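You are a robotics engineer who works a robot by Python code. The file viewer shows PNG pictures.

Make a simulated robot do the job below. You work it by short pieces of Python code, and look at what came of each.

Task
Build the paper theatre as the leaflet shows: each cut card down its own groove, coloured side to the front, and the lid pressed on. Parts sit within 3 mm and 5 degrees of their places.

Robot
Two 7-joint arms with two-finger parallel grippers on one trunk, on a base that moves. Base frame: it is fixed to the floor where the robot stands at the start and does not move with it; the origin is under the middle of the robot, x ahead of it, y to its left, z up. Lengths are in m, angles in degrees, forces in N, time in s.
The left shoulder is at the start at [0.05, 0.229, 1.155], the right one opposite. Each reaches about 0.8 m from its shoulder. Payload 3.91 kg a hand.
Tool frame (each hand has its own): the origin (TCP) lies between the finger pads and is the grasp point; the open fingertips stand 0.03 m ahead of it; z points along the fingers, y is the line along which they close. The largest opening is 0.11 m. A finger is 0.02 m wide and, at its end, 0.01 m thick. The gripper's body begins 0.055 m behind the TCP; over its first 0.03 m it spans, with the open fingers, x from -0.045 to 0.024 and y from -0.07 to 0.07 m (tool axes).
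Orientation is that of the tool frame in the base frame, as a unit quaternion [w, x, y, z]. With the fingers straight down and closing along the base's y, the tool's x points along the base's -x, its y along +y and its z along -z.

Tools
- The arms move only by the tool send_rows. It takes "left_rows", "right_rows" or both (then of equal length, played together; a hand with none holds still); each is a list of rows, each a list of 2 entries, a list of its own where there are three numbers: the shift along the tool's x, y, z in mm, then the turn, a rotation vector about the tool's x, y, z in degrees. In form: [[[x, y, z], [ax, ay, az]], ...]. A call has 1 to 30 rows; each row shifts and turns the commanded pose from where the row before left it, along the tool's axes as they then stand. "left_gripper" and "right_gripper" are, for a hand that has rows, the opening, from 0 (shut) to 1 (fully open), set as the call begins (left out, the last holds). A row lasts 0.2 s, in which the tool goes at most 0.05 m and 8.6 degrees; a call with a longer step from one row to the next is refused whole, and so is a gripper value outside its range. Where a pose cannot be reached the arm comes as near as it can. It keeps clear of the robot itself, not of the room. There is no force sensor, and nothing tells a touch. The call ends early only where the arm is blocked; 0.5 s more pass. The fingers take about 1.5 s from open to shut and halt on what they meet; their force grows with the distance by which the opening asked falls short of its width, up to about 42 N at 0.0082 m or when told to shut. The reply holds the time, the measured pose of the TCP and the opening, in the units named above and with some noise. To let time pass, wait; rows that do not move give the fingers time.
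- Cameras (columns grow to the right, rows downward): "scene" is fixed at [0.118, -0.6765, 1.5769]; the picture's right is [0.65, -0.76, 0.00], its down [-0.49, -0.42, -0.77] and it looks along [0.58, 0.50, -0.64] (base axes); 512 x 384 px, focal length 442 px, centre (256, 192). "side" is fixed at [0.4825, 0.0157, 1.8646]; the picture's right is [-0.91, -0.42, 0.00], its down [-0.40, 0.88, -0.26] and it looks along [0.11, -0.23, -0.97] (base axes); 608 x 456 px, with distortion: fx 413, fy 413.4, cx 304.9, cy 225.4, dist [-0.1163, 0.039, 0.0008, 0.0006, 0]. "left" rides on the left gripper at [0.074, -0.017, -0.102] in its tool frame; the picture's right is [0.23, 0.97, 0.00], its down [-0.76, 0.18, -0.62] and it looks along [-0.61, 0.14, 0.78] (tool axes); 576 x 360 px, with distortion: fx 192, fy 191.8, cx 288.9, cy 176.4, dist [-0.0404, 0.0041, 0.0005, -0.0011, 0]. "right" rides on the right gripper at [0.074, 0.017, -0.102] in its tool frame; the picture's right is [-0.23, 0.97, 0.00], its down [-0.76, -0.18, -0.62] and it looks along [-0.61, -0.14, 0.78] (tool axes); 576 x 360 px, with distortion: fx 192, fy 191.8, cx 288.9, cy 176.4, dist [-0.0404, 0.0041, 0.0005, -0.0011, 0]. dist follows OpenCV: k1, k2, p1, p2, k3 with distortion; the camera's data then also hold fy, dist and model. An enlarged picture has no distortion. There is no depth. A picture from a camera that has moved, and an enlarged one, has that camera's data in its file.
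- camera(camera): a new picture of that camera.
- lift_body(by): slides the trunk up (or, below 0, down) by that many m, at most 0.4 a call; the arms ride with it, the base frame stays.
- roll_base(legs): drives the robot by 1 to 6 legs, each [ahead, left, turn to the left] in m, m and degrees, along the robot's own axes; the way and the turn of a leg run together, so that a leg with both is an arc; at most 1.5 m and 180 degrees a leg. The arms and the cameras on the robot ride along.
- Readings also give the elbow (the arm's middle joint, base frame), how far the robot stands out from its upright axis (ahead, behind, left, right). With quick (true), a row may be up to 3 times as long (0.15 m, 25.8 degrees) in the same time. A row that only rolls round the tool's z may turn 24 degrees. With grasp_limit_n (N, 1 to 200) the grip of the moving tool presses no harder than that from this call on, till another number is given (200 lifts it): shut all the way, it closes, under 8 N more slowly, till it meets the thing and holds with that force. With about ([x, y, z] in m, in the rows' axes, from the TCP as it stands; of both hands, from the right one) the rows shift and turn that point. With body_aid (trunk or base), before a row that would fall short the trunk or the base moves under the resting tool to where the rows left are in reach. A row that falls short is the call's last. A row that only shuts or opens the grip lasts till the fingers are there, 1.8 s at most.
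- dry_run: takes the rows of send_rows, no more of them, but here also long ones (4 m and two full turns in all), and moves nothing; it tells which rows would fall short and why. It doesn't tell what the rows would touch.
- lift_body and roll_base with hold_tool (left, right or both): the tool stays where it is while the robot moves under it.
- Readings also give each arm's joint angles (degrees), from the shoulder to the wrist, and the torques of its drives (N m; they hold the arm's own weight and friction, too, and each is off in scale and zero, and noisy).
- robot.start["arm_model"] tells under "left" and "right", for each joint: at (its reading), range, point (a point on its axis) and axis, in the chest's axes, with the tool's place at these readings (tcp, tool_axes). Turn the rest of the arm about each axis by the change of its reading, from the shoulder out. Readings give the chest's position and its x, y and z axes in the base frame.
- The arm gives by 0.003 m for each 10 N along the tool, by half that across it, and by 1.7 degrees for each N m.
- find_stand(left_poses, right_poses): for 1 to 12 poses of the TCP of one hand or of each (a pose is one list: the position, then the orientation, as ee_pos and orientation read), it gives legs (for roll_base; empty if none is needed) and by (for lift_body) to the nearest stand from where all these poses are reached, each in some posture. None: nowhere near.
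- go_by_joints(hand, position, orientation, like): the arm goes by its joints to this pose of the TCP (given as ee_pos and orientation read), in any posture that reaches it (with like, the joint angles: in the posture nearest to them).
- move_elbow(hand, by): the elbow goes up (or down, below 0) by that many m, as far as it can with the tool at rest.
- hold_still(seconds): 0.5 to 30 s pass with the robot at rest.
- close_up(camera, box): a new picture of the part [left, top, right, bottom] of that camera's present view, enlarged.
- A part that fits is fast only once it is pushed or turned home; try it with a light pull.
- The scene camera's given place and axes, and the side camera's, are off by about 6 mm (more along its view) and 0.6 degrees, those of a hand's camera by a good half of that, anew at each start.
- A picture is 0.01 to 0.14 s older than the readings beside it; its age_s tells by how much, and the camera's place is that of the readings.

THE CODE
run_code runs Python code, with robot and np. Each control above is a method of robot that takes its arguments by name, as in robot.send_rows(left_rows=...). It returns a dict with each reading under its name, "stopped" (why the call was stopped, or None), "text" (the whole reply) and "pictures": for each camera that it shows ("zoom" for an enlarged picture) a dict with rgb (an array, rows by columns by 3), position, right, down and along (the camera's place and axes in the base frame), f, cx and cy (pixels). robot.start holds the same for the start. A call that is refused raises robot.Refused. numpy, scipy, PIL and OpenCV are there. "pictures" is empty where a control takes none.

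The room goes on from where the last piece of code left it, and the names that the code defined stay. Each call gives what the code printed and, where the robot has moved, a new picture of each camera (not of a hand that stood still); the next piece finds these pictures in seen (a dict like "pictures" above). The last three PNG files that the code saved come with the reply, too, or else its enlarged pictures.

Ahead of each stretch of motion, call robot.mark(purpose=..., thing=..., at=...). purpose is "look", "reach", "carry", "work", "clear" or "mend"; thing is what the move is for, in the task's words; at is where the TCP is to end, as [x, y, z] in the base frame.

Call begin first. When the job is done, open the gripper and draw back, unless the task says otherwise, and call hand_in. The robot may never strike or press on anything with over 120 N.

Request:
begin()

```text
The code runs in /workdir/runs/start0.
time_s: 0.0
left_ee_pos: [0.4156, -0.0244, 1.145]
left_orientation: [0.0, 0.0, 1.0, 0.0]
left_finger_gap: 0.1101
left_joint angles: [112.5, 9.1, -85.2, 84.0, -68.5, 100.2, -102.3]
left_joint torques: [16.02, 2.64, 3.9, -0.07, 0.09, 0.1, -0.09]
left_elbow: [0.3363, 0.2596, 1.276]
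right_ee_pos: [0.3122, -0.2737, 1.1368]
right_orientation: [0.0, 0.0, 1.0, 0.001]
right_finger_gap: 0.1105
right_joint angles: [-8.9, 123.7, 32.7, 125.0, -50.9, 86.7, -133.6]
right_joint torques: [7.54, 7.61, 4.11, -3.42, 0.03, -0.05, -0.04]
right_elbow: [0.0946, -0.482, 1.3286]
trunk travel left (down, up): [-0.375, 0.128]
robot x, y, heading: [-0.0023, 0.0003, 0.0]
stands out: [0.461, 0.295, 0.316, 0.555]
chest position: [0.0003, -0.0004, 1.1566]
chest axes: [[1.0, 0.0, 0.0], [0.0, 1.0, 0.0], [0.0, 0.0, 1.0]]
at 0 s; pictures: scene, right, left, side
```

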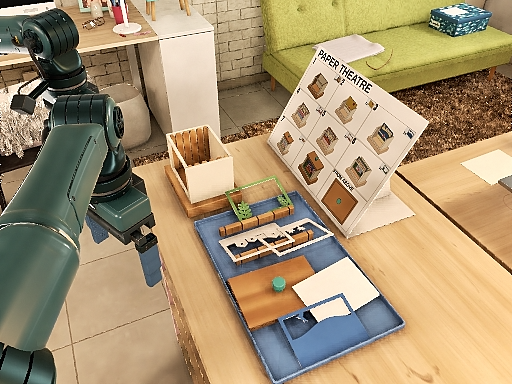

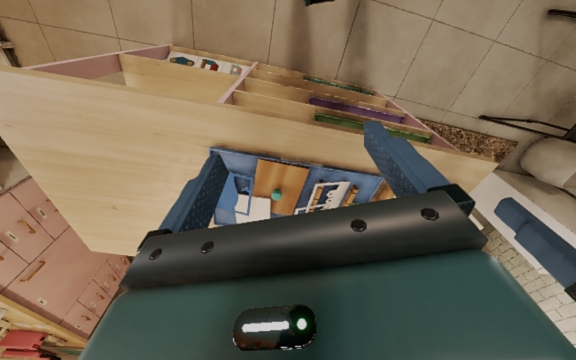

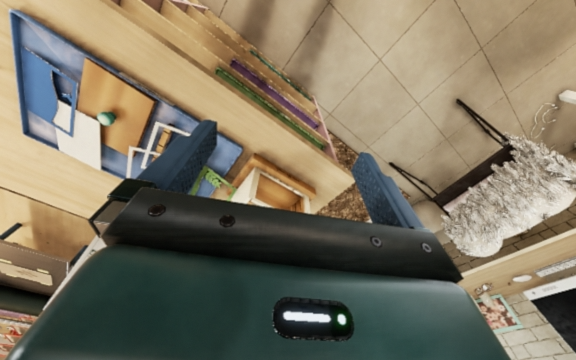

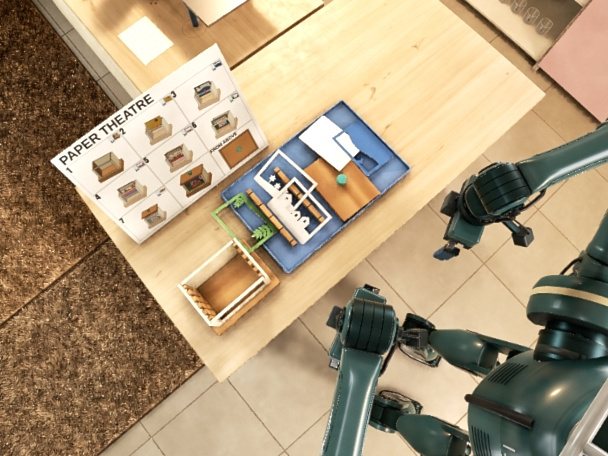

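```python
from PIL import Image
import cv2
print(robot.start.keys())
print(robot.start['text'])
for k,v in robot.start['pictures'].items():
    print(k,{a:b for a,b in v.items() if a!='rgb'})
print(robot.start['arm_model'])
def zoom(cam,box,name):
    r=robot.close_up(camera=cam,box=box)
    p=r['pictures']['zoom']
    Image.fromarray(p['rgb']).save(name)
    print(p['rgb'].shape,{a:b for a,b in p.items() if a!='rgb'})
    return p
z1=zoom('scene',[262,40,432,240],'z1.png')
z2=zoom('side',[45,35,275,250],'z2.png')
```

```text
dict_keys(['stopped', 'text', 'time_s', 'left_ee_pos', 'left_orientation', 'left_finger_gap', 'left_joint angles', 'left_joint torques', 'left_elbow', 'right_ee_pos', 'right_orientation', 'right_finger_gap', 'right_joint angles', 'right_joint torques', 'right_elbow', 'trunk travel left (down, up)', 'robot x, y, heading', 'stands out', 'chest position', 'chest axes', 'pictures', 'arm_model'])
time_s: 0.0
left_ee_pos: [0.4156, -0.0244, 1.145]
left_orientation: [0.0, 0.0, 1.0, 0.0]
left_finger_gap: 0.1101
left_joint angles: [112.5, 9.1, -85.2, 84.0, -68.5, 100.2, -102.3]
left_joint torques: [16.02, 2.64, 3.9, -0.07, 0.09, 0.1, -0.09]
left_elbow: [0.3363, 0.2596, 1.276]
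right_ee_pos: [0.3122, -0.2737, 1.1368]
right_orientation: [0.0, 0.0, 1.0, 0.001]
right_finger_gap: 0.1105
right_joint angles: [-8.9, 123.7, 32.7, 125.0, -50.9, 86.7, -133.6]
right_joint torques: [7.54, 7.61, 4.11, -3.42, 0.03, -0.05, -0.04]
right_elbow: [0.0946, -0.482, 1.3286]
trunk travel left (down, up): [-0.375, 0.128]
robot x, y, heading: [-0.0023, 0.0003, 0.0]
stands out: [0.461, 0.295, 0.316, 0.555]
chest position: [0.0003, -0.0004, 1.1566]
chest axes: [[1.0, 0.0, 0.0], [0.0, 1.0, 0.0], [0.0, 0.0, 1.0]]
scene {'position': array([ 0.118 , -0.6765,  1.5769]), 'right': array([ 0.6495, -0.7603,  0.    ]), 'down': array([-0.4885, -0.4173, -0.7663]), 'along': array([ 0.5827,  0.4978, -0.6424]), 'f': 441.7, 'cx': 256.0, 'cy': 192.0, 'age_s': 0.038}
right {'position': array([ 0.2387, -0.2562,  1.2388]), 'right': array([0.2268, 0.9739, 0.0032]), 'down': array([ 0.7611, -0.1793,  0.6232]), 'along': array([ 0.6076, -0.139 , -0.782 ]), 'f': 192.0, 'cx': 288.9, 'cy': 176.4, 'fy': 191.8, 'dist': array([-0.0404,  0.0041,  0.0005, -0.0011,  0.    ]), 'model': 'radial', 'age_s': 0.046}
left {'position': array([ 0.3428, -0.043 ,  1.2473]), 'right': array([-0.2275,  0.9738,  0.0016]), 'down': array([0.7619, 0.177 , 0.6231]), 'along': array([ 0.6065,  0.1429, -0.7822]), 'f': 192.0, 'cx': 288.9, 'cy': 176.4, 'fy': 191.8, 'dist': array([-0.0404,  0.0041,  0.0005, -0.0011,  0.    ]), 'model': 'radial', 'age_s': 0.029}
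side {'position': array([0.4825, 0.0157, 1.8646]), 'right': array([-0.9089, -0.417 ,  0.    ]), 'down': array([-0.403 ,  0.8785, -0.2565]), 'along': array([ 0.1069, -0.2331, -0.9666]), 'f': 413.0, 'cx': 304.9, 'cy': 225.4, 'fy': 413.4, 'dist': array([-0.1163,  0.039 ,  0.0008,  0.0006,  0.    ]), 'model': 'radial', 'age_s': 0.042}
{'left': {'at': [112.47, 9.12, -85.18, 83.97, -68.49, 100.18, -102.26], 'range': [[-66.0, 170.0], [-23.0, 147.0], [-147.0, 147.0], [2.0, 144.0], [-164.0, 164.0], [-115.0, 115.0], [-172.0, 172.0]], 'point': [[0.05, 0.1646, 0.0], [0.05, 0.229, 0.0], [0.1349, 0.2437, 0.0351], [0.3351, 0.2585, 0.1197], [0.3731, 0.1714, 0.1439], [0.4158, -0.0248, 0.18], [0.4158, -0.0248, 0.125]], 'axis': [[0.0, -1.0, 0.0], [-0.3822, 0.0, 0.9241], [-0.9124, -0.1585, -0.3773], [0.3931, -0.0829, -0.9157], [-0.2091, 0.9618, -0.1768], [0.9772, 0.2125, -0.0001], [0.0, 0.0001, 1.0]], 'slides': [False, False, False, False, False, False, False], 'tcp': [0.4158, -0.0249, -0.01], 'tool_axes': [[-1.0, 0.0, 0.0], [0.0, 1.0, -0.0001], [0.0, -0.0001, -1.0]]}, 'right': {'at': [-8.9, 123.71, 32.7, 124.96, -50.91, 86.67, -133.64], 'range': [[-66.0, 170.0], [-23.0, 147.0], [-147.0, 147.0], [2.0, 144.0], [-164.0, 164.0], [-115.0, 115.0], [-172.0, 172.0]], 'point': [[0.05, -0.1646, 0.0], [0.05, -0.229, 0.0], [0.058, -0.3064, 0.051], [0.0946, -0.4809, 0.1763], [0.1725, -0.4217, 0.1834], [0.3131, -0.2743, 0.1718], [0.3131, -0.2743, 0.1168]], 'axis': [[0.0, -1.0, 0.0], [-0.988, 0.0, 0.1547], [0.0859, -0.8318, 0.5484], [-0.4255, 0.467, 0.7751], [0.6891, 0.7224, -0.057], [-0.7236, 0.6902, 0.0004], [0.0005, 0.0011, -1.0]], 'slides': [False, False, False, False, False, False, False], 'tcp': [0.3132, -0.2741, -0.0182], 'tool_axes': [[-1.0, 0.0002, -0.0005], [0.0002, 1.0, 0.0011], [0.0005, 0.0011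, -1.0]]}}
(384, 512, 3) {'position': array([ 0.118 , -0.6765,  1.5769]), 'right': array([ 0.6495, -0.7603,  0.    ]), 'down': array([-0.4885, -0.4173, -0.7663]), 'along': array([ 0.5827,  0.4978, -0.6424]), 'f': 848.0, 'cx': 81.3, 'cy': 291.8, 'age_s': 0.038}
(454, 608, 3) {'position': array([0.4825, 0.0157, 1.8646]), 'right': array([-0.9089, -0.417 ,  0.    ]), 'down': array([-0.403 ,  0.8785, -0.2565]), 'along': array([ 0.1069, -0.2331, -0.9666]), 'f': 819.6, 'cx': 609.2, 'cy': 403.5, 'age_s': 0.042}
at 0 s; pictures: z1.png, z2.png
```

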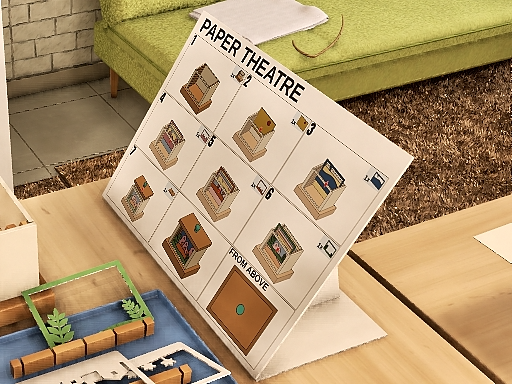

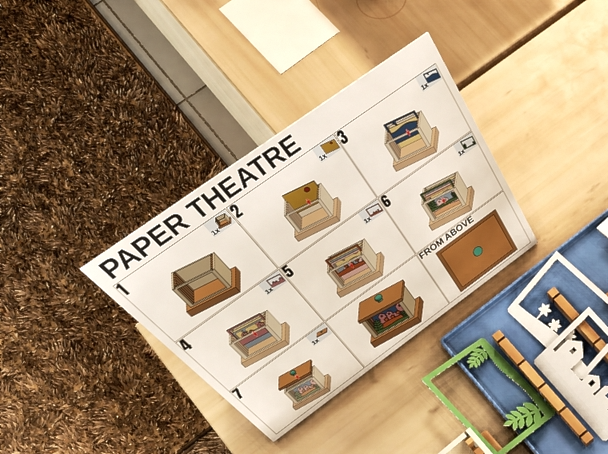

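```python
def zz(cam,c,w):
    H,W={'scene':(384,512),'side':(456,608)}.get(cam,(360,576))
    h=w*H/W
    r=robot.close_up(camera=cam,box=[c[0]-w/2,c[1]-h/2,c[0]+w/2,c[1]+h/2])
    return r['pictures']['zoom']
def grid(ps,cols,name,scale=1):
    ims=[p['rgb'] if isinstance(p,dict) else p for p in ps]
    h=max(i.shape[0] for i in ims);w=max(i.shape[1] for i in ims)
    rows=(len(ims)+cols-1)//cols
    G=np.zeros((rows*h,cols*w,3),np.uint8)
    for k,i in enumerate(ims):
        G[(k//cols)*h:(k//cols)*h+i.shape[0],(k%cols)*w:(k%cols)*w+i.shape[1]]=i
    if scale!=1: G=cv2.resize(G,None,fx=scale,fy=scale,interpolation=cv2.INTER_CUBIC)
    Image.fromarray(G).save(name)
ps=[zz('scene',c,85) for c in [(325,88),(352,104),(385,130),(305,115),(328,138),(362,165),(290,143),(312,165),(340,198)]]
grid(ps[:4],2,'a.png');grid(ps[4:8],2,'b.png')
ps2=[zz('side',c,101) for c in [(112,158),(160,125),(205,90),(135,190),(180,155),(222,120)]]
grid(ps2,2,'c.png')
```

```text
at 0 s; pictures: a.png, b.png, c.png
```

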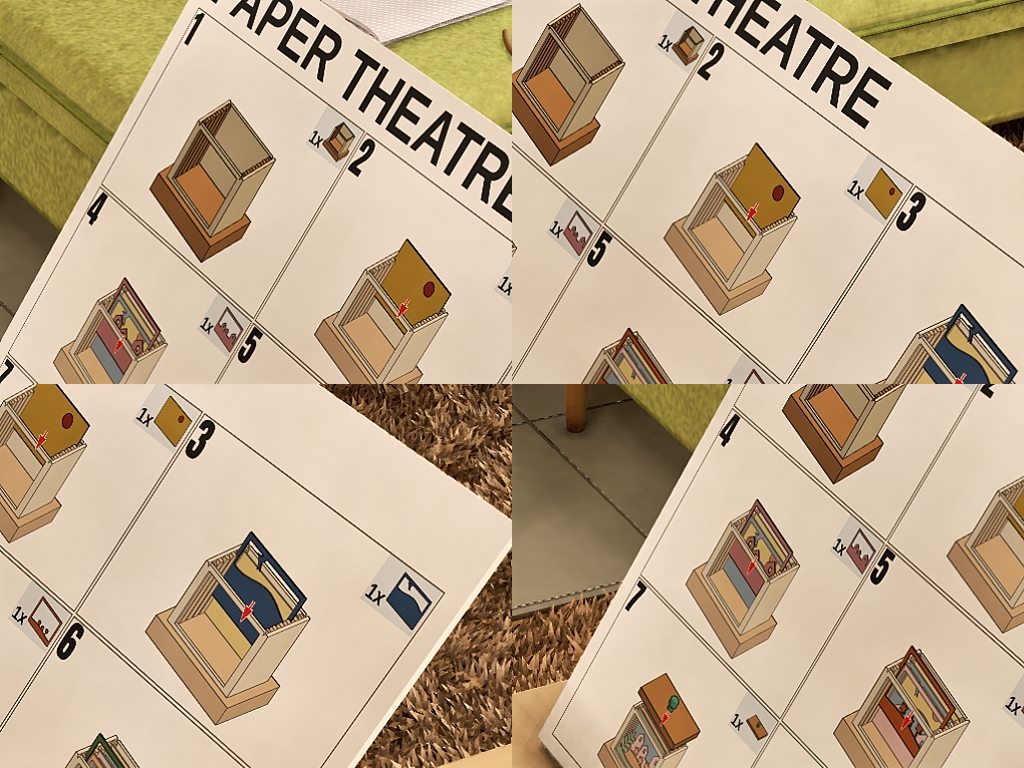

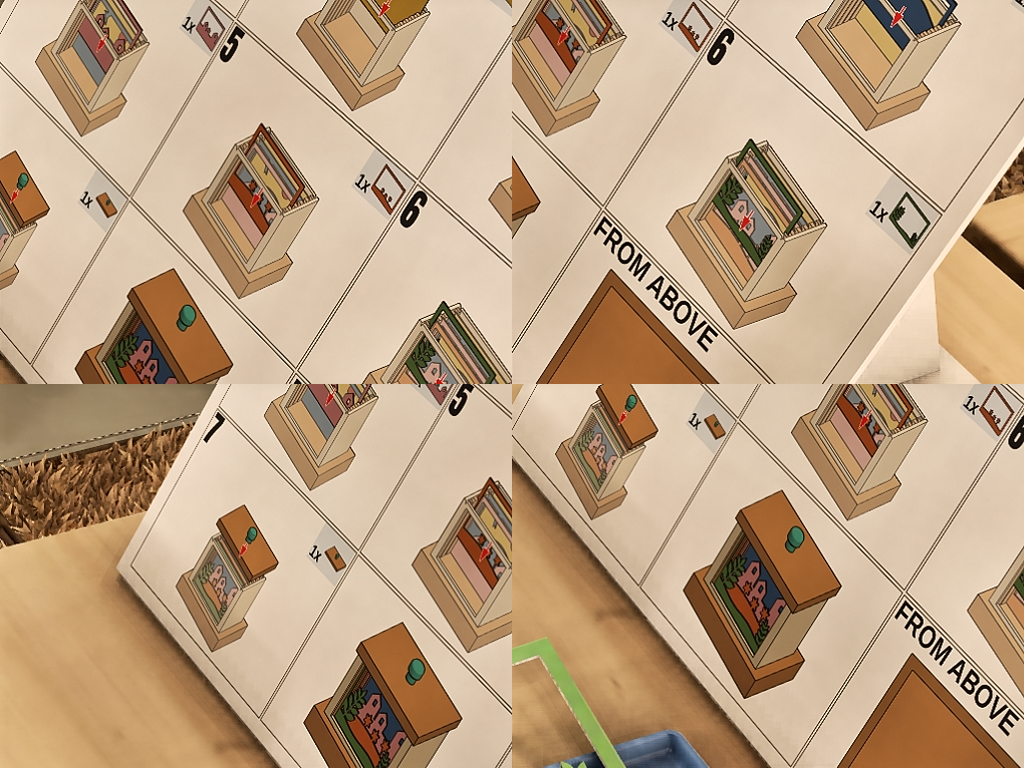

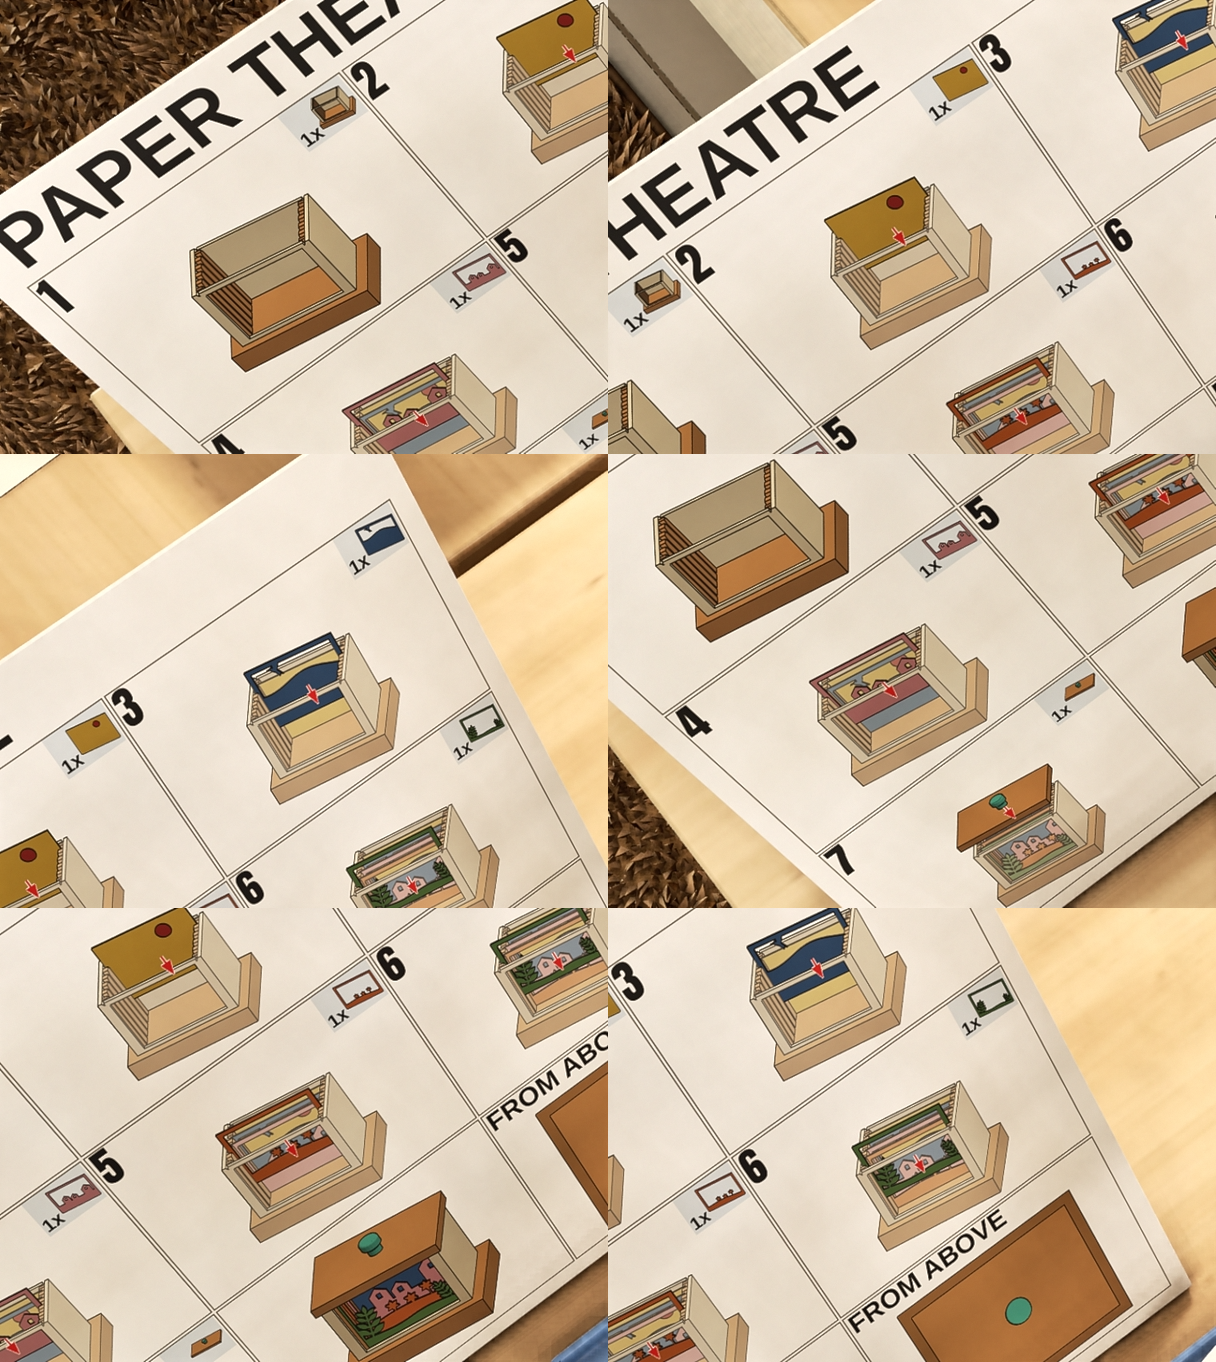

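```python
grid([zz('scene',(200,175),110),zz('scene',(260,208),110),zz('scene',(275,245),130),zz('scene',(305,305),190)],2,'a.png')
grid([zz('side',(228,285),130),zz('side',(255,222),110),zz('side',(292,195),130),zz('side',(345,168),150)],2,'b.png')
```

```text
at 0 s; pictures: a.png, b.png
```

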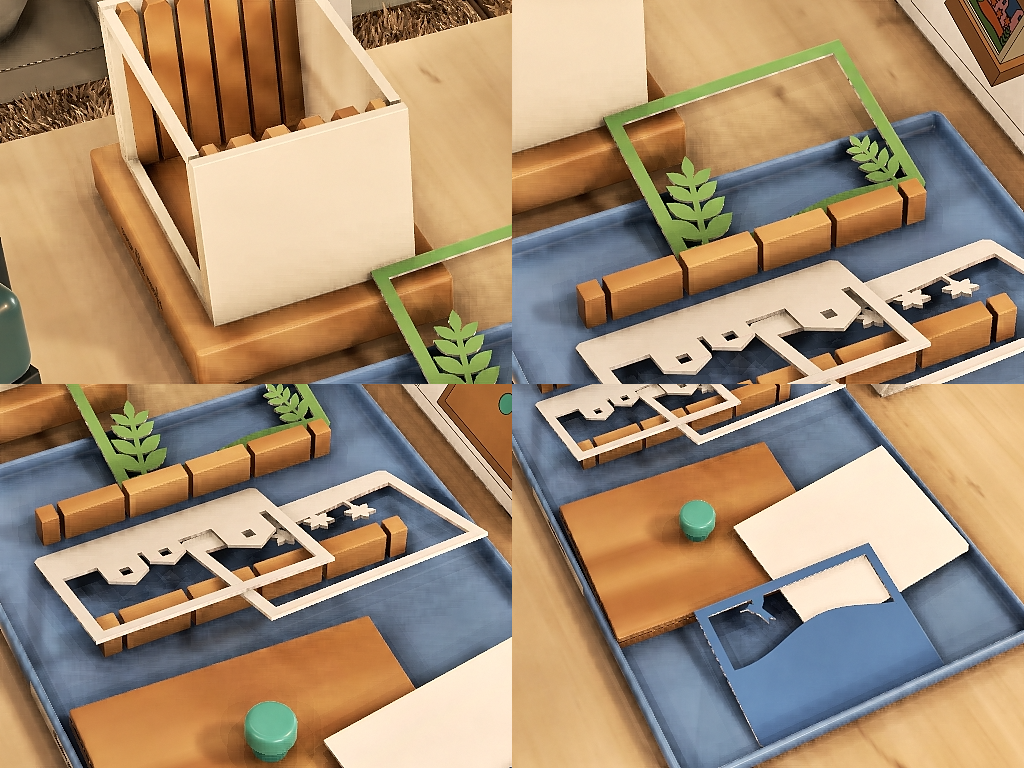

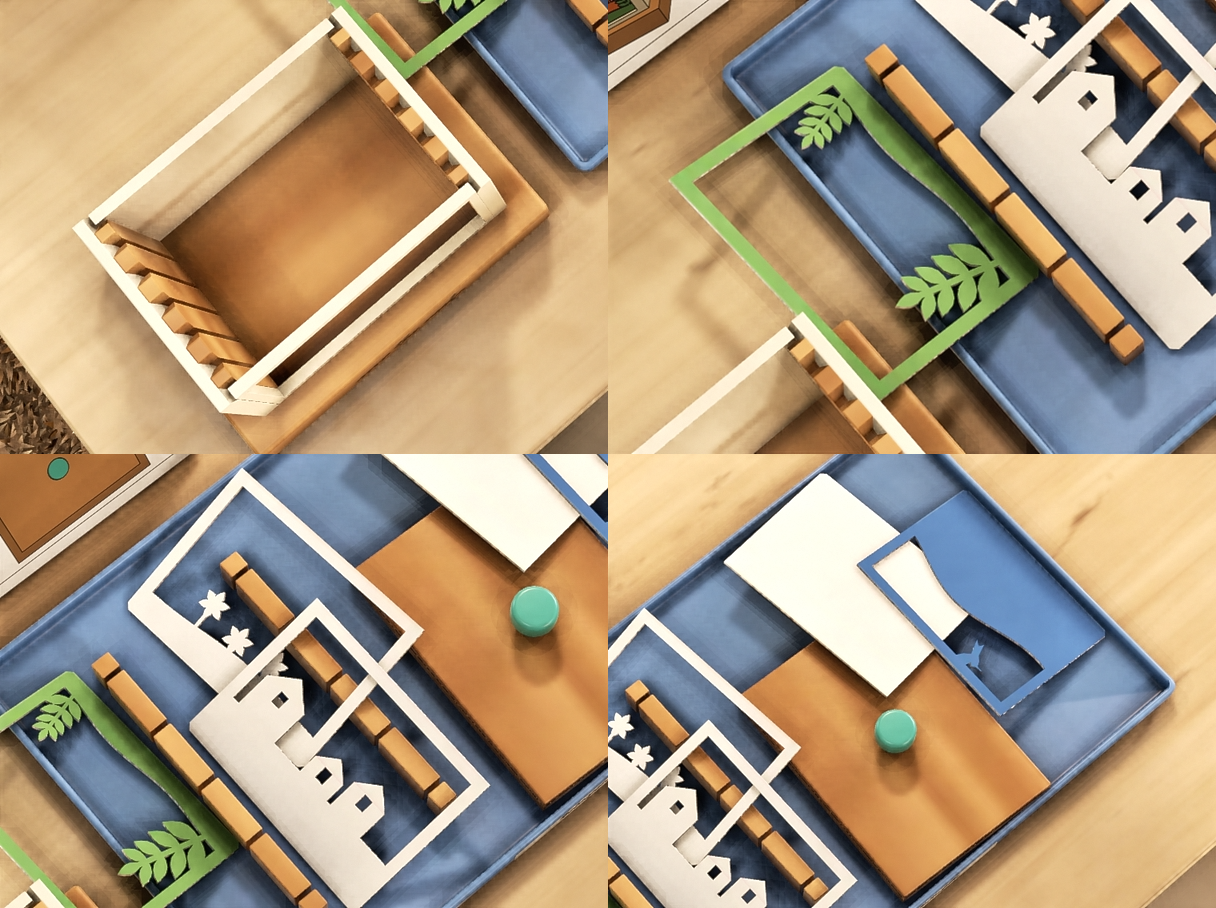

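```python
import pickle
def ray(p,uv):
    u,v=uv
    x=(u-p['cx'])/p['f'];y=(v-p['cy'])/p.get('fy',p['f'])
    if 'dist' in p:
        K=np.array([[p['f'],0,p['cx']],[0,p.get('fy',p['f']),p['cy']],[0,0,1]])
        q=cv2.undistortPointsIter(np.array([[[u,v]]],float),K,np.array(p['dist'],float),None,None,(3,50,1e-9))[0,0];x,y=q
    d=np.array(p['along'])+x*np.array(p['right'])+y*np.array(p['down'])
    return np.array(p['position'],float),d/np.linalg.norm(d)
def proj(p,X):
    X=np.atleast_2d(X)-np.array(p['position'])
    c=np.stack([X@np.array(p['right']),X@np.array(p['down']),X@np.array(p['along'])],1)
    x=c[:,0]/c[:,2];y=c[:,1]/c[:,2]
    if 'dist' in p:
        k1,k2,p1,p2,k3=p['dist'];r2=x*x+y*y
        f=1+k1*r2+k2*r2**2+k3*r2**3
        x,y=x*f+2*p1*x*y+p2*(r2+2*x*x),y*f+p1*(r2+2*y*y)+2*p2*x*y
    return np.stack([p['cx']+p['f']*x,p['cy']+p.get('fy',p['f'])*y],1)
def tri(obs):
    A=np.zeros((3,3));b=np.zeros(3)
    rs=[ray(p,uv) for p,uv in obs]
    for o,d in rs:
        M=np.eye(3)-np.outer(d,d);A+=M;b+=M@o
    X=np.linalg.solve(A,b)
    e=[np.linalg.norm(np.cross(X-o,d)) for o,d in rs]
    return X,np.array(e)
def onz(p,uv,z):
    o,d=ray(p,uv);return o+d*(z-o[2])/d[2]
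np.set_printoptions(precision=4,suppress=True,linewidth=160)
def mosaic(cam,box,s=6):
    # virtual pinhole picture, made of enlarged tiles
    H,W={'scene':(384,512),'side':(456,608)}.get(cam,(360,576))
    base=robot.camera(camera=cam)['pictures'][cam]
    f=base['f']*s
    cs=[(box[0],box[1]),(box[2],box[1]),(box[0],box[3]),(box[2],box[3])]
    ns=[]
    for c in cs:
        o,d=ray(base,c);ns.append([d@base['right']/(d@base['along']),d@base['down']/(d@base['along'])])
    ns=np.array(ns);x0,y0=ns.min(0);x1,y1=ns.max(0)
    w=int((x1-x0)*f);h=int((y1-y0)*f)
    out=dict(position=base['position'],right=base['right'],down=base['down'],along=base['along'],f=f,cx=-x0*f,cy=-y0*f)
    acc=np.zeros((h,w,3));wt=np.zeros((h,w))
    tw,th=W/s,H/s
    nx=int(np.ceil((box[2]-box[0]-tw)/(tw*.8)))+1;ny=int(np.ceil((box[3]-box[1]-th)/(th*.8)))+1
    for cx in np.linspace(box[0]+tw/2,box[2]-tw/2,max(nx,1)):
        for cy in np.linspace(box[1]+th/2,box[3]-th/2,max(ny,1)):
            p=zz(cam,(cx,cy),tw)
            k=f/p['f']
            M=np.array([[k,0,out['cx']-k*p['cx']],[0,k,out['cy']-k*p['cy']]])
            hh,ww=p['rgb'].shape[:2]
            yy,xx=np.mgrid[:hh,:ww]
            m=np.minimum(np.minimum(xx,ww-1-xx),np.minimum(yy,hh-1-yy)).astype(np.float32)**2
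            im=cv2.warpAffine(p['rgb'].astype(np.float32),M,(w,h),flags=cv2.INTER_CUBIC,borderMode=cv2.BORDER_REPLICATE)
            mm=cv2.warpAffine(m,M,(w,h))
            acc+=im*mm[...,None];wt+=mm
    out['rgb']=np.clip(acc/np.maximum(wt,1e-6)[...,None],0,255).astype(np.uint8)
    return out
SC=mosaic('scene',(150,115,420,384))
SD=mosaic('side',(165,90,425,345))
print(SC['rgb'].shape,SD['rgb'].shape)
Image.fromarray(SC['rgb']).save('SC.png');Image.fromarray(SD['rgb']).save('SD.png')
```

```text
(1614, 1619, 3) (1566, 1598, 3)
at 0 s; pictures: SC.png, SD.png
```

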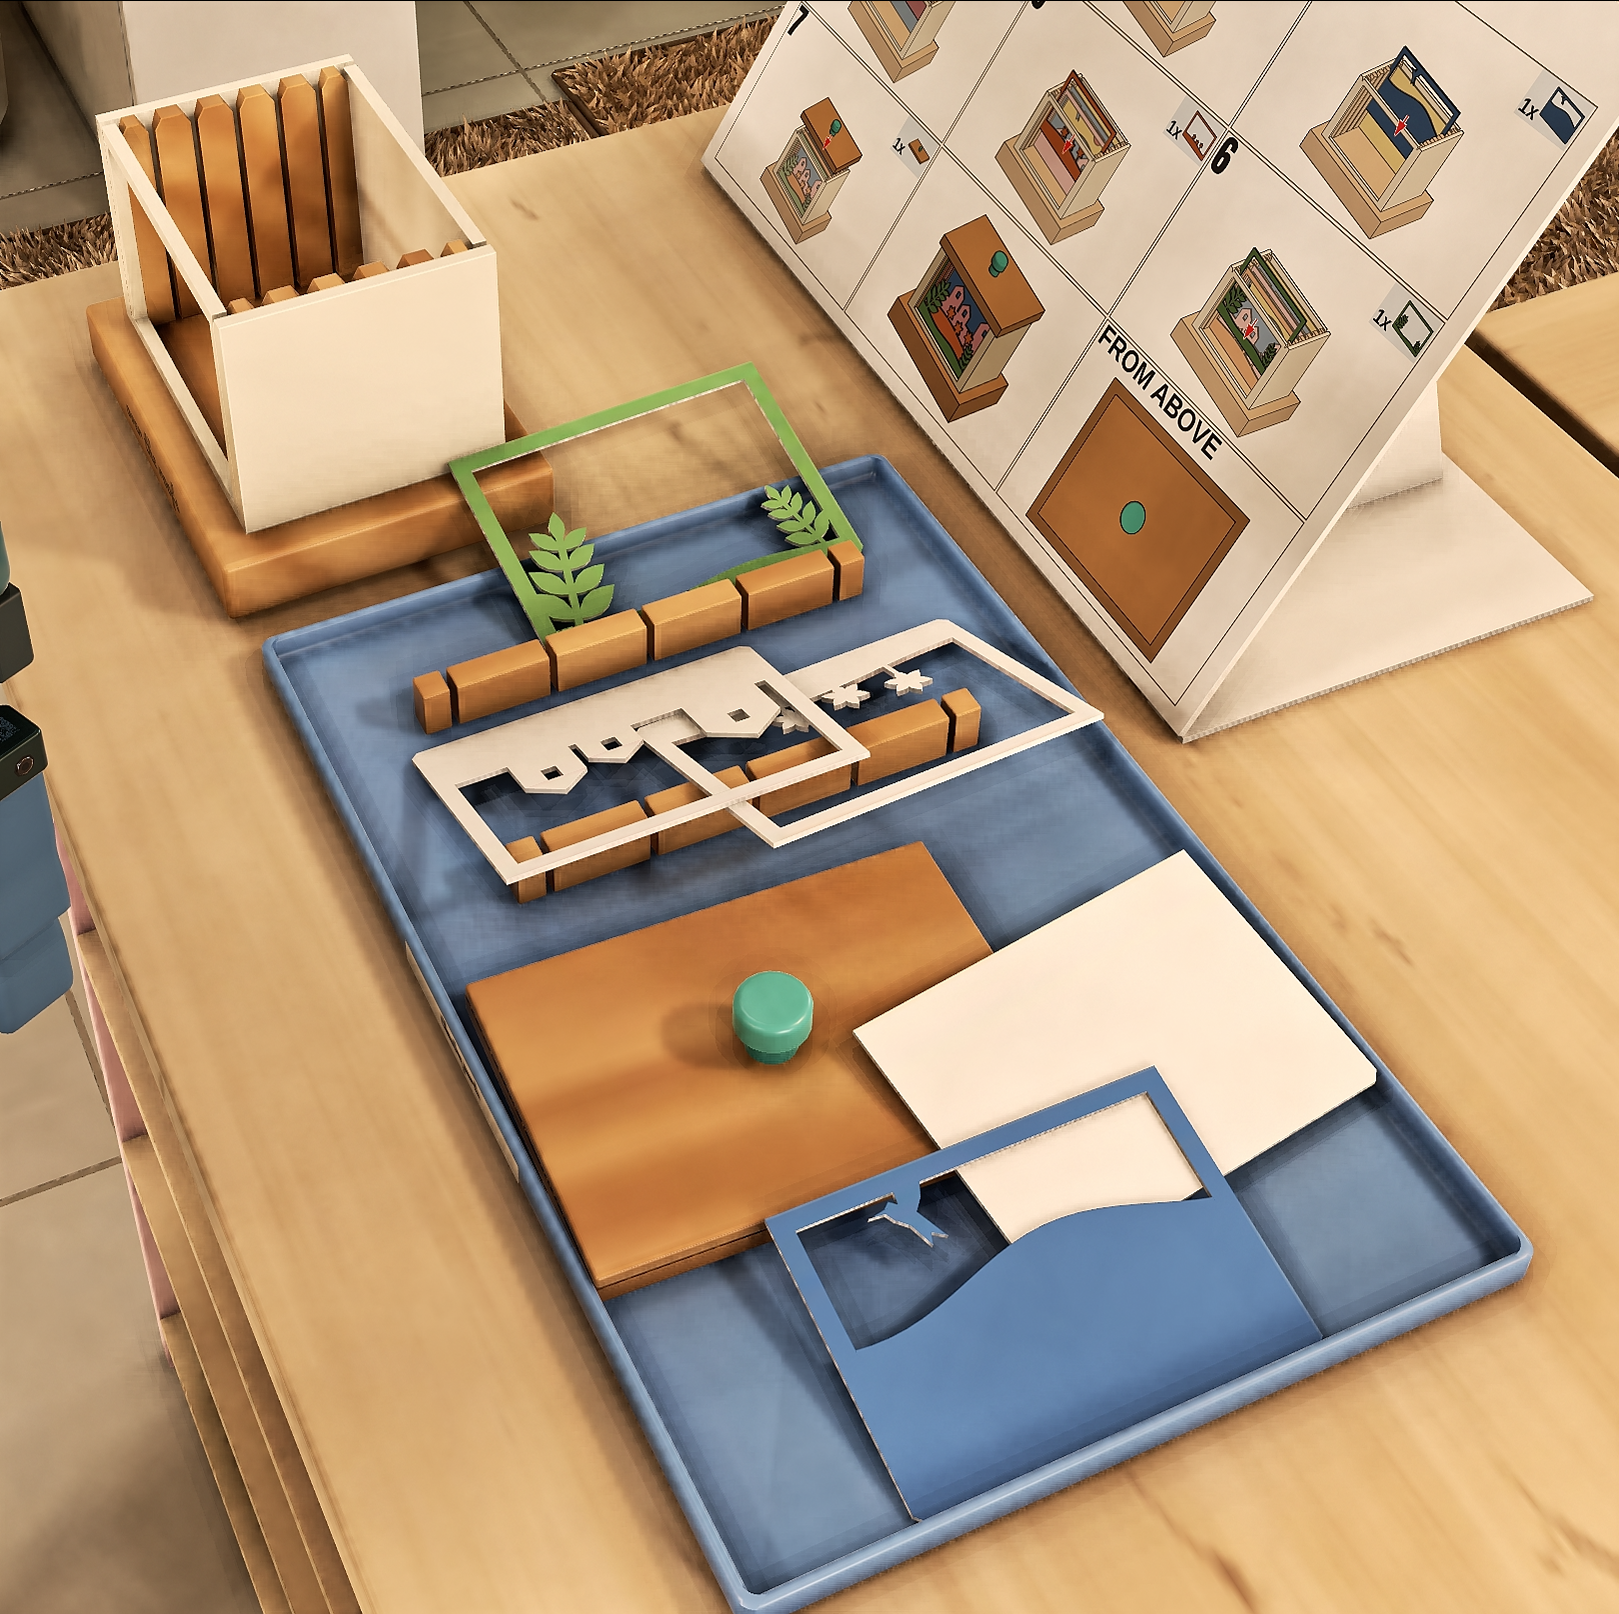

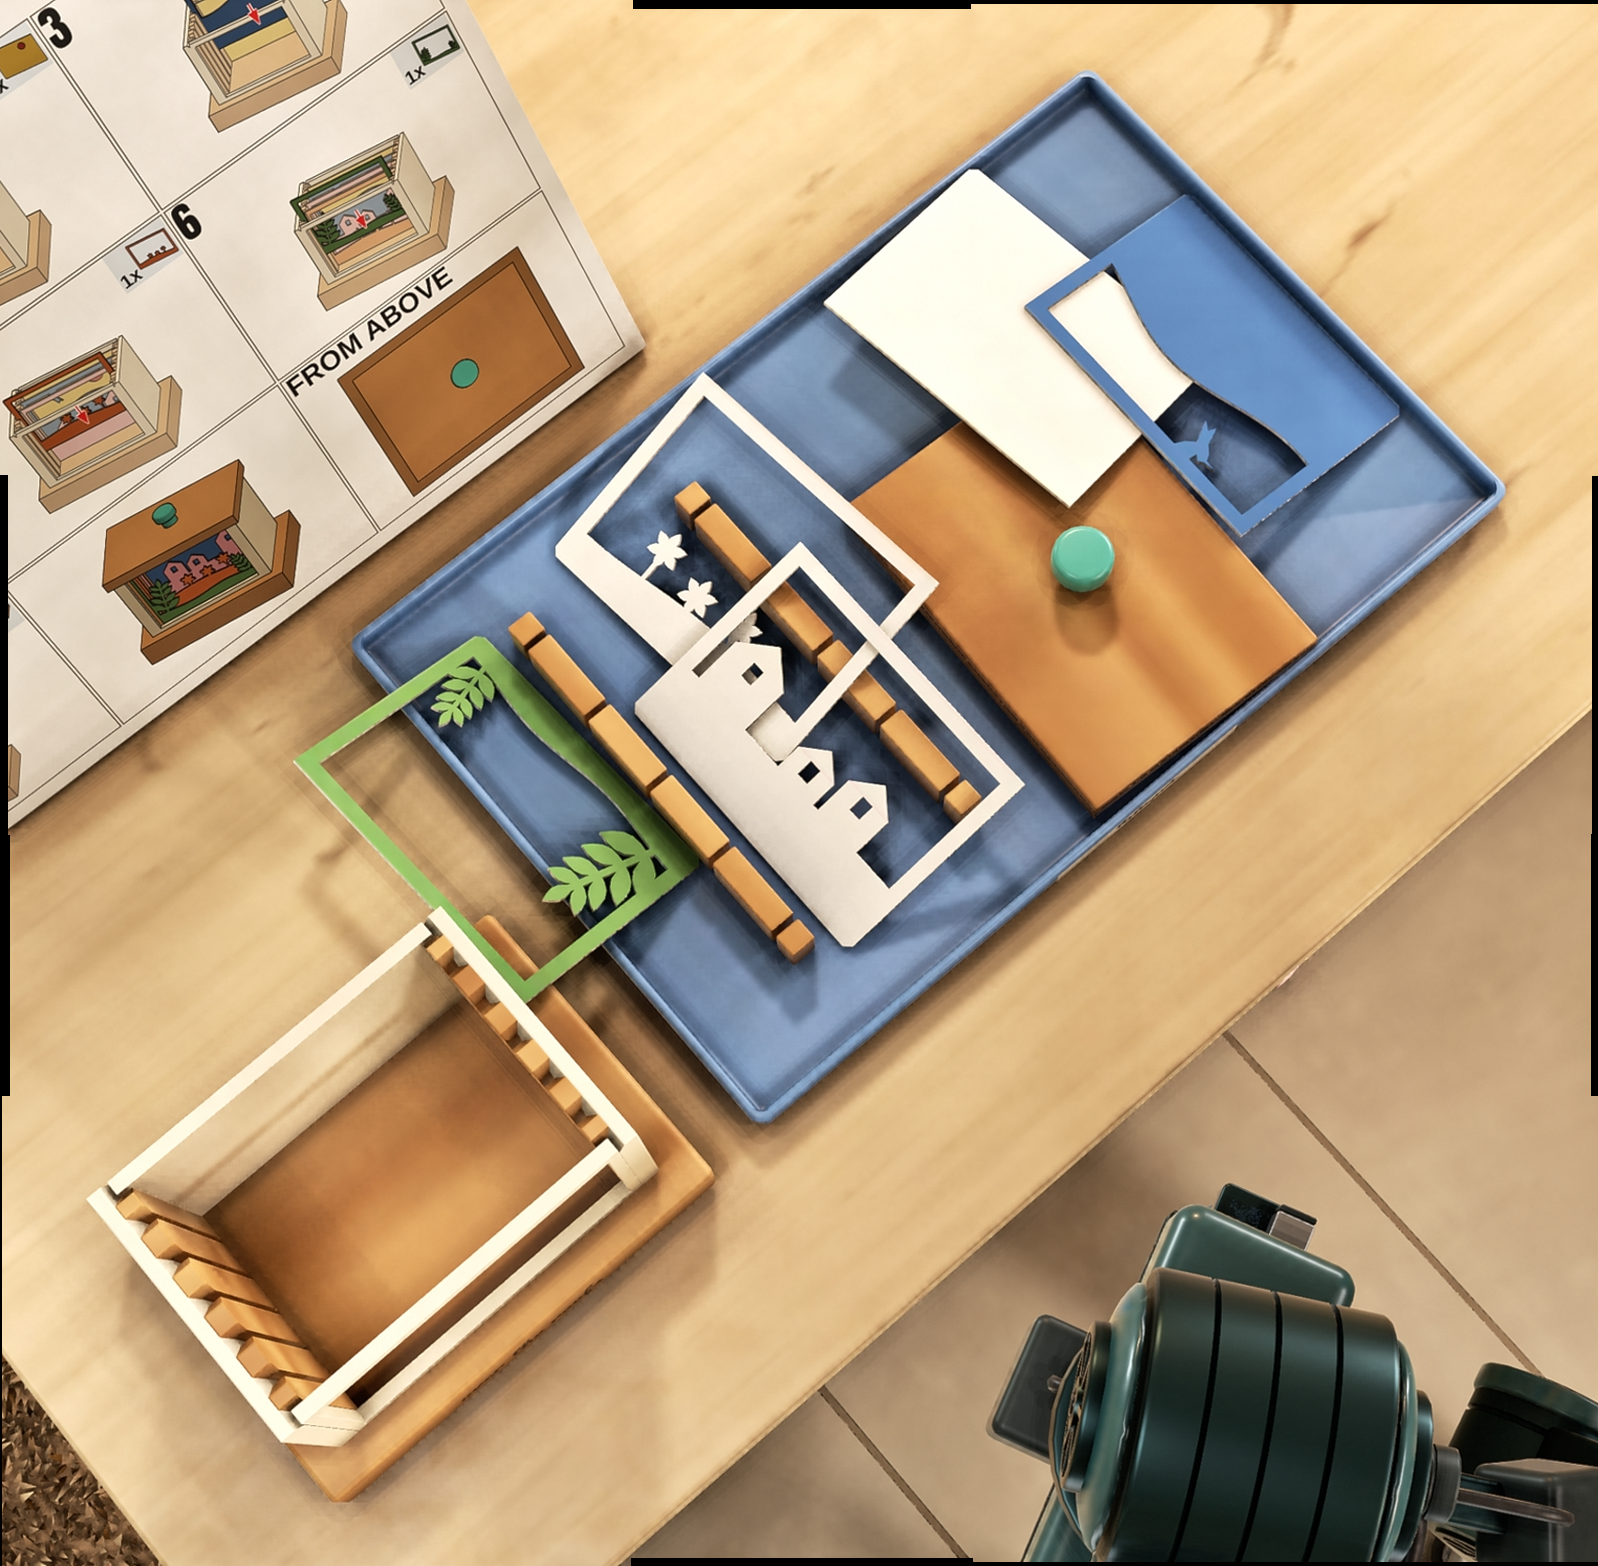

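```python
C={'g_tl':((448,463),(527,1000)),'g_tr':((750,363),(294,762)),'g_br':((863,545),(480,636)),
'h_t1':((508,882),(1024,784)),'h_t2':((869,753),(800,542)),'h_b1':((412,757),(846,946)),'h_b2':((748,646),(636,708)),
'f_t1':((775,843),(939,583)),'f_t2':((1103,714),(703,372)),'f_b2':((945,620),(556,550)),
's_1':((853,1030),(1070,507)),'s_2':((1184,850),(824,303)),'s_3':((1376,1076),(975,170)),
'b_t1':((765,1221),(1243,535)),'b_t2':((1156,1066),(1025,307)),'b_b1':((915,1520),(1398,412)),'b_b2':((1322,1338),(1187,195)),
'l_1':((467,986),(1095,810)),'l_2':((921,842),(850,497)),'l_3':((597,1285),(1316,637)),'knob':((773,1003),(1083,556)),
'box_fl':((97,116),(287,1441)),'box_bl':((350,56),(87,1198)),'box_br':((496,250),(441,907)),'box_fr':((216,322),(639,1140)),
'pl_fr':((226,568),(712,1178)),'pl_fl':((88,308),(340,1497)),'pl_br':((551,468),(488,917)),
'tr_1':((268,640),(762,1116)),'tr_2':((876,458),(357,638)),'tr_3':((1528,1245),(1088,74)),'tr_4':((745,1602),(1500,490)),
'bar1a':((430,681),(795,936)),'bar1b':((846,548),(526,627)),'bar2b':((962,697),(692,497)),'bar2a':((523,848),(962,797)),
'leaf':((1184,738),(644,350))}
P={}
for k,(a,b) in C.items():
    X,e=tri([(SC,a),(SD,b)]);P[k]=X;print(k,X,e*1000)
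d=lambda a,b:np.linalg.norm(P[a]-P[b])
for a,b in [('g_tl','g_tr'),('g_tr','g_br'),('h_t1','h_t2'),('h_t1','h_b1'),('f_t1','f_t2'),('f_t2','f_b2'),('s_1','s_2'),('s_2','s_3'),('b_t1','b_t2'),('b_t1','b_b1'),('l_1','l_2'),('l_1','l_3'),('box_fl','box_fr'),('box_fl','box_bl'),('box_bl','box_br'),('box_br','box_fr')]: print(a,b,d(a,b))
```

```text
g_tl [ 0.6801 -0.099   0.904 ] [0.3538 0.3538]
g_tr [ 0.8104 -0.1476  0.9016] [0.3102 0.3102]
g_br [ 0.7746 -0.2342  0.8747] [0.0502 0.0502]
h_t1 [ 0.5377 -0.2624  0.9014] [0.5292 0.5292]
h_t2 [ 0.6638 -0.3189  0.9018] [0.9419 0.9419]
h_b1 [ 0.5776 -0.1772  0.8718] [0.8788 0.8788]
h_b2 [ 0.7016 -0.2338  0.8721] [0.3458 0.3458]
f_t1 [ 0.6032 -0.3239  0.9097] [0.5893 0.5893]
f_t2 [ 0.7333 -0.371   0.9021] [1.1381 1.1381]
f_b2 [ 0.7631 -0.2829  0.872 ] [0.3193 0.3193]
s_1 [ 0.569  -0.3835  0.8933] [0.8018 0.8018]
s_2 [ 0.7019 -0.4245  0.8956] [0.9293 0.9293]
s_3 [ 0.6713 -0.5169  0.8816] [1.2169 1.2169]
b_t1 [ 0.4981 -0.4042  0.8883] [1.0061 1.0061]
b_t2 [ 0.6241 -0.4628  0.8875] [0.7355 0.7355]
b_b1 [ 0.4583 -0.4909  0.8731] [1.8746 1.8746]
b_b2 [ 0.5822 -0.5491  0.8736] [1.3597 1.3597]
l_1 [ 0.508  -0.2703  0.8814] [0.3501 0.3501]
l_2 [ 0.6549 -0.3505  0.8867] [2.2772 2.2772]
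l_3 [ 0.4525 -0.3774  0.8814] [1.557 1.557]
knob [ 0.5546 -0.3618  0.903 ] [0.7832 0.7832]
box_fl [0.6684 0.0818 0.9955] [1.1552 1.1552]
box_bl [0.7704 0.0386 0.9939] [0.1446 0.1446]
box_br [ 0.7048 -0.1057  0.9965] [0.0832 0.0832]
box_fr [ 0.6037 -0.0602  0.9979] [0.7533 0.7533]
pl_fr [ 0.5864 -0.0681  0.8938] [1.4608 1.4608]
pl_fl [0.6618 0.0996 0.8942] [0.839 0.839]
pl_br [ 0.7119 -0.1242  0.8946] [0.1772 0.1772]
tr_1 [ 0.5791 -0.0991  0.8808] [0.1779 0.1779]
tr_2 [ 0.8184 -0.2097  0.8795] [1.5309 1.5309]
tr_3 [ 0.6452 -0.582   0.8812] [0.9565 0.9565]
tr_4 [ 0.4057 -0.4717  0.8807] [1.8233 1.8233]
bar1a [ 0.5965 -0.1689  0.891 ] [0.4324 0.4324]
bar1b [ 0.7536 -0.2411  0.8917] [0.4481 0.4481]
bar2b [ 0.7161 -0.3222  0.8915] [0.4077 0.4077]
bar2a [ 0.5589 -0.2497  0.891 ] [0.7223 0.7223]
leaf [ 0.7716 -0.3846  0.8679] [0.422 0.422]
g_tl g_tr 0.13907147366463704
g_tr g_br 0.09750070736768304
h_t1 h_t2 0.1381421703098828
h_t1 h_b1 0.09866080819204498
f_t1 f_t2 0.13853353105507693
f_t2 f_b2 0.09783546477912955
s_1 s_2 0.13906913758983097
s_2 s_3 0.09833339109141355
b_t1 b_t2 0.13903292852026067
b_t1 b_b1 0.09660415364114779
l_1 l_2 0.1674455959131059
l_1 l_3 0.12061719656785519
box_fl box_fr 0.15606412818339743
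box_fl box_bl 0.11075475723566117
box_bl box_br 0.1585698202665642
box_br box_fr 0.11088063704926399
at 0 s; pictures: none, as the robot has not moved
```

```python
a=zz('side',(470,340),280); b=zz('scene',(130,230),130); c=zz('side',(480,220),130); d_=zz('right',(300,60),300)
grid([a,b,c,d_],2,'a.png')
L0=zz('left',(288,180),576);R0=zz('right',(288,180),576)
grid([zz('left',(190,160),110),zz('left',(385,190),130),zz('right',(195,190),130),zz('right',(400,160),130)],2,'b.png')
print(a['f'],a['cx'],a['cy'],d_['f'],d_['cx'],d_['cy'])
# table edge
for uv in [(219,381),(544,94)]:
    X=onz(robot.start['pictures']['side'],uv,0.866);print(X, X[:2]@[0.908,-0.418],X[:2]@[0.418,0.908])
```

```text
Traceback (most recent call last):
  File "code6", line 2, in <module>
    a=zz('side',(470,340),280); b=zz('scene',(130,230),130); c=zz('side',(480,220),130); d_=zz('right',(300,60),300)
  File "code2", line 5, in zz
    r=robot.close_up(camera=cam,box=[c[0]-w/2,c[1]-h/2,c[0]+w/2,c[1]+h/2])
Refused: 610.0 is not a number from 0 to 608
at 0 s; pictures: none, as the robot has not moved
```

```python
def zz(cam,c,w):
    H,W={'scene':(384,512),'side':(456,608)}.get(cam,(360,576))
    h=w*H/W
    cx=float(np.clip(c[0],w/2,W-w/2));cy=float(np.clip(c[1],h/2,H-h/2))
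    r=robot.close_up(camera=cam,box=[max(0,cx-w/2),max(0,cy-h/2),min(W,cx+w/2),min(H,cy+h/2)])
    return r['pictures']['zoom']
a=zz('side',(470,340),280); b=zz('scene',(130,230),130); c=zz('side',(480,220),130); d_=zz('right',(300,60),300)
grid([a,b,c,d_],2,'a.png')
F0=[zz('left',(190,160),130),zz('left',(385,190),130),zz('right',(195,190),130),zz('right',(400,160),130)]
grid(F0,2,'b.png')
print(a['f'],a['cx'],a['cy'],d_['f'],d_['cx'],d_['cy'])
for uv in [(219,381),(544,94)]:
    X=onz(robot.start['pictures']['side'],uv,0.866);print(X, X[:2]@[0.908,-0.418],X[:2]@[0.418,0.908])
```

```text
826.4 -46.3 -19.1 344.4 264.6 337.8
[0.6186 0.1966 0.866 ] 0.47953664746383967 0.4371315582929944
[ 0.1308 -0.8678  0.866 ] 0.4815514993764045 -0.7332724940792642
at 0 s; pictures: a.png, b.png
```

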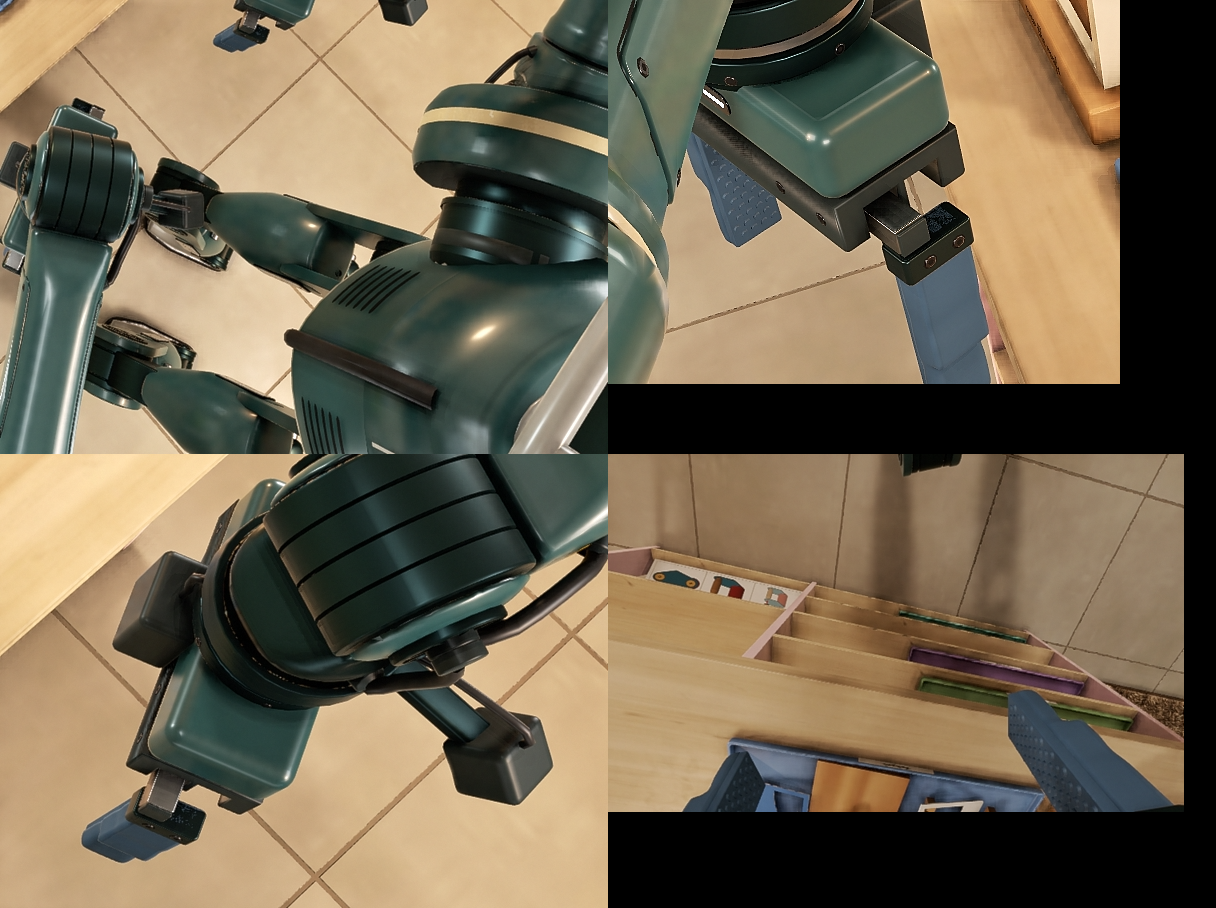

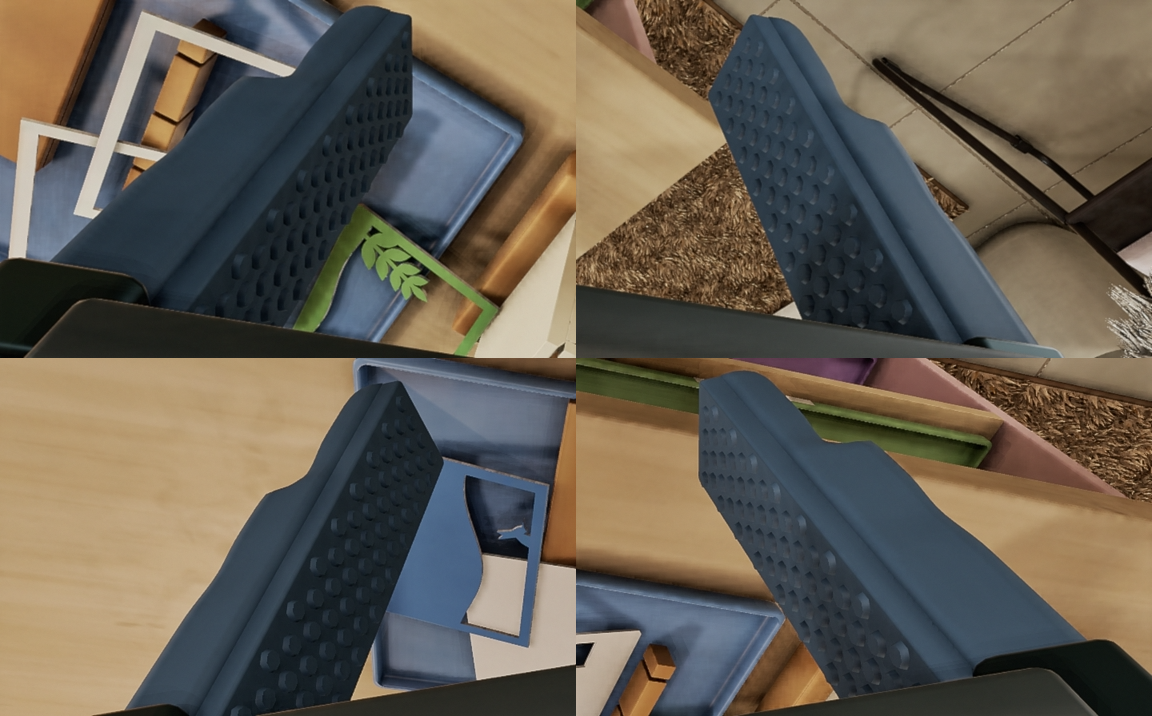

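```python
from scipy.spatial.transform import Rotation as Rot
from scipy.optimize import least_squares
def q2R(q): return Rot.from_quat([q[1],q[2],q[3],q[0]]).as_matrix()
def R2q(R):
    x,y,z,w=Rot.from_matrix(R).as_quat();return [float(w),float(x),float(y),float(z)]
def pose(r,h): return np.array(r[h+'_ee_pos'],float),q2R(r[h+'_orientation'])
r0=robot.camera(camera='right');print(r0.keys());print(r0['text'])
def draw(p,pts,col=(255,0,0),lines=(),img=None,r=3):
    im=p['rgb'].copy() if img is None else img
    uv=proj(p,np.array(pts))
    for u in uv:
        if np.all(np.abs(u)<1e4): cv2.circle(im,(int(round(u[0]*8)),int(round(u[1]*8))),r*8,col,1,cv2.LINE_AA,3)
    for i,j in lines:
        if np.all(np.abs(uv[[i,j]])<1e4): cv2.line(im,tuple(np.round(uv[i]*8).astype(int).tolist()),tuple(np.round(uv[j]*8).astype(int).tolist()),col,1,cv2.LINE_AA,3)
    return im
def tips(p,R,gap):
    return np.array([p+R@np.array([sx*0.01,sy*gap/2,0.03]) for sy in(-1,1) for sx in (-1,1)])
S=robot.start
ims=[]
for p,h in zip(F0,['left','left','right','right']):
    T=tips(*pose(S,h),0.11);ims.append(draw(p,T));print(h,proj(p,T))
grid(ims,2,'b.png')
T=tips(*pose(S,'right'),0.11)
FS=[zz('scene',proj(S['pictures']['scene'],T[:2].mean(0))[0],85),zz('scene',proj(S['pictures']['scene'],T[2:].mean(0))[0],85),zz('side',proj(S['pictures']['side'],T[2:].mean(0))[0],101)]
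grid([draw(p,T) for p in FS],2,'a.png')
for p in FS: print(proj(p,T))
```

```text
dict_keys(['stopped', 'text', 'taken', 'pictures'])
taken
left [[ 420.0085  109.5765]
 [ 420.6016    5.3584]
 [ 983.2691  220.3475]
 [1028.7238  135.7352]]
left [[-431.8971  -21.9635]
 [-431.3067 -125.6983]
 [ 128.7515   88.2939]
 [ 173.9953    4.0739]]
right [[ 438.8217   90.2683]
 [ 393.3996    5.5269]
 [1004.6574  -21.1608]
 [1004.4641 -125.4214]]
right [[-449.6883  222.8681]
 [-494.1718  139.8776]
 [ 104.4566  113.7413]
 [ 104.2674   11.6348]]
[[291.5286 164.8132]
 [220.4511 219.7254]
 [ -1.4793 -67.413 ]
 [-71.8234 -21.4552]]
[[584.0286 401.3132]
 [512.9511 456.2254]
 [291.0207 169.087 ]
 [220.6766 215.0448]]
[[382.9315 -82.8494]
 [439.975  -58.9455]
 [269.7963 212.36  ]
 [328.4457 237.8909]]
at 0 s; pictures: b.png, a.png
```

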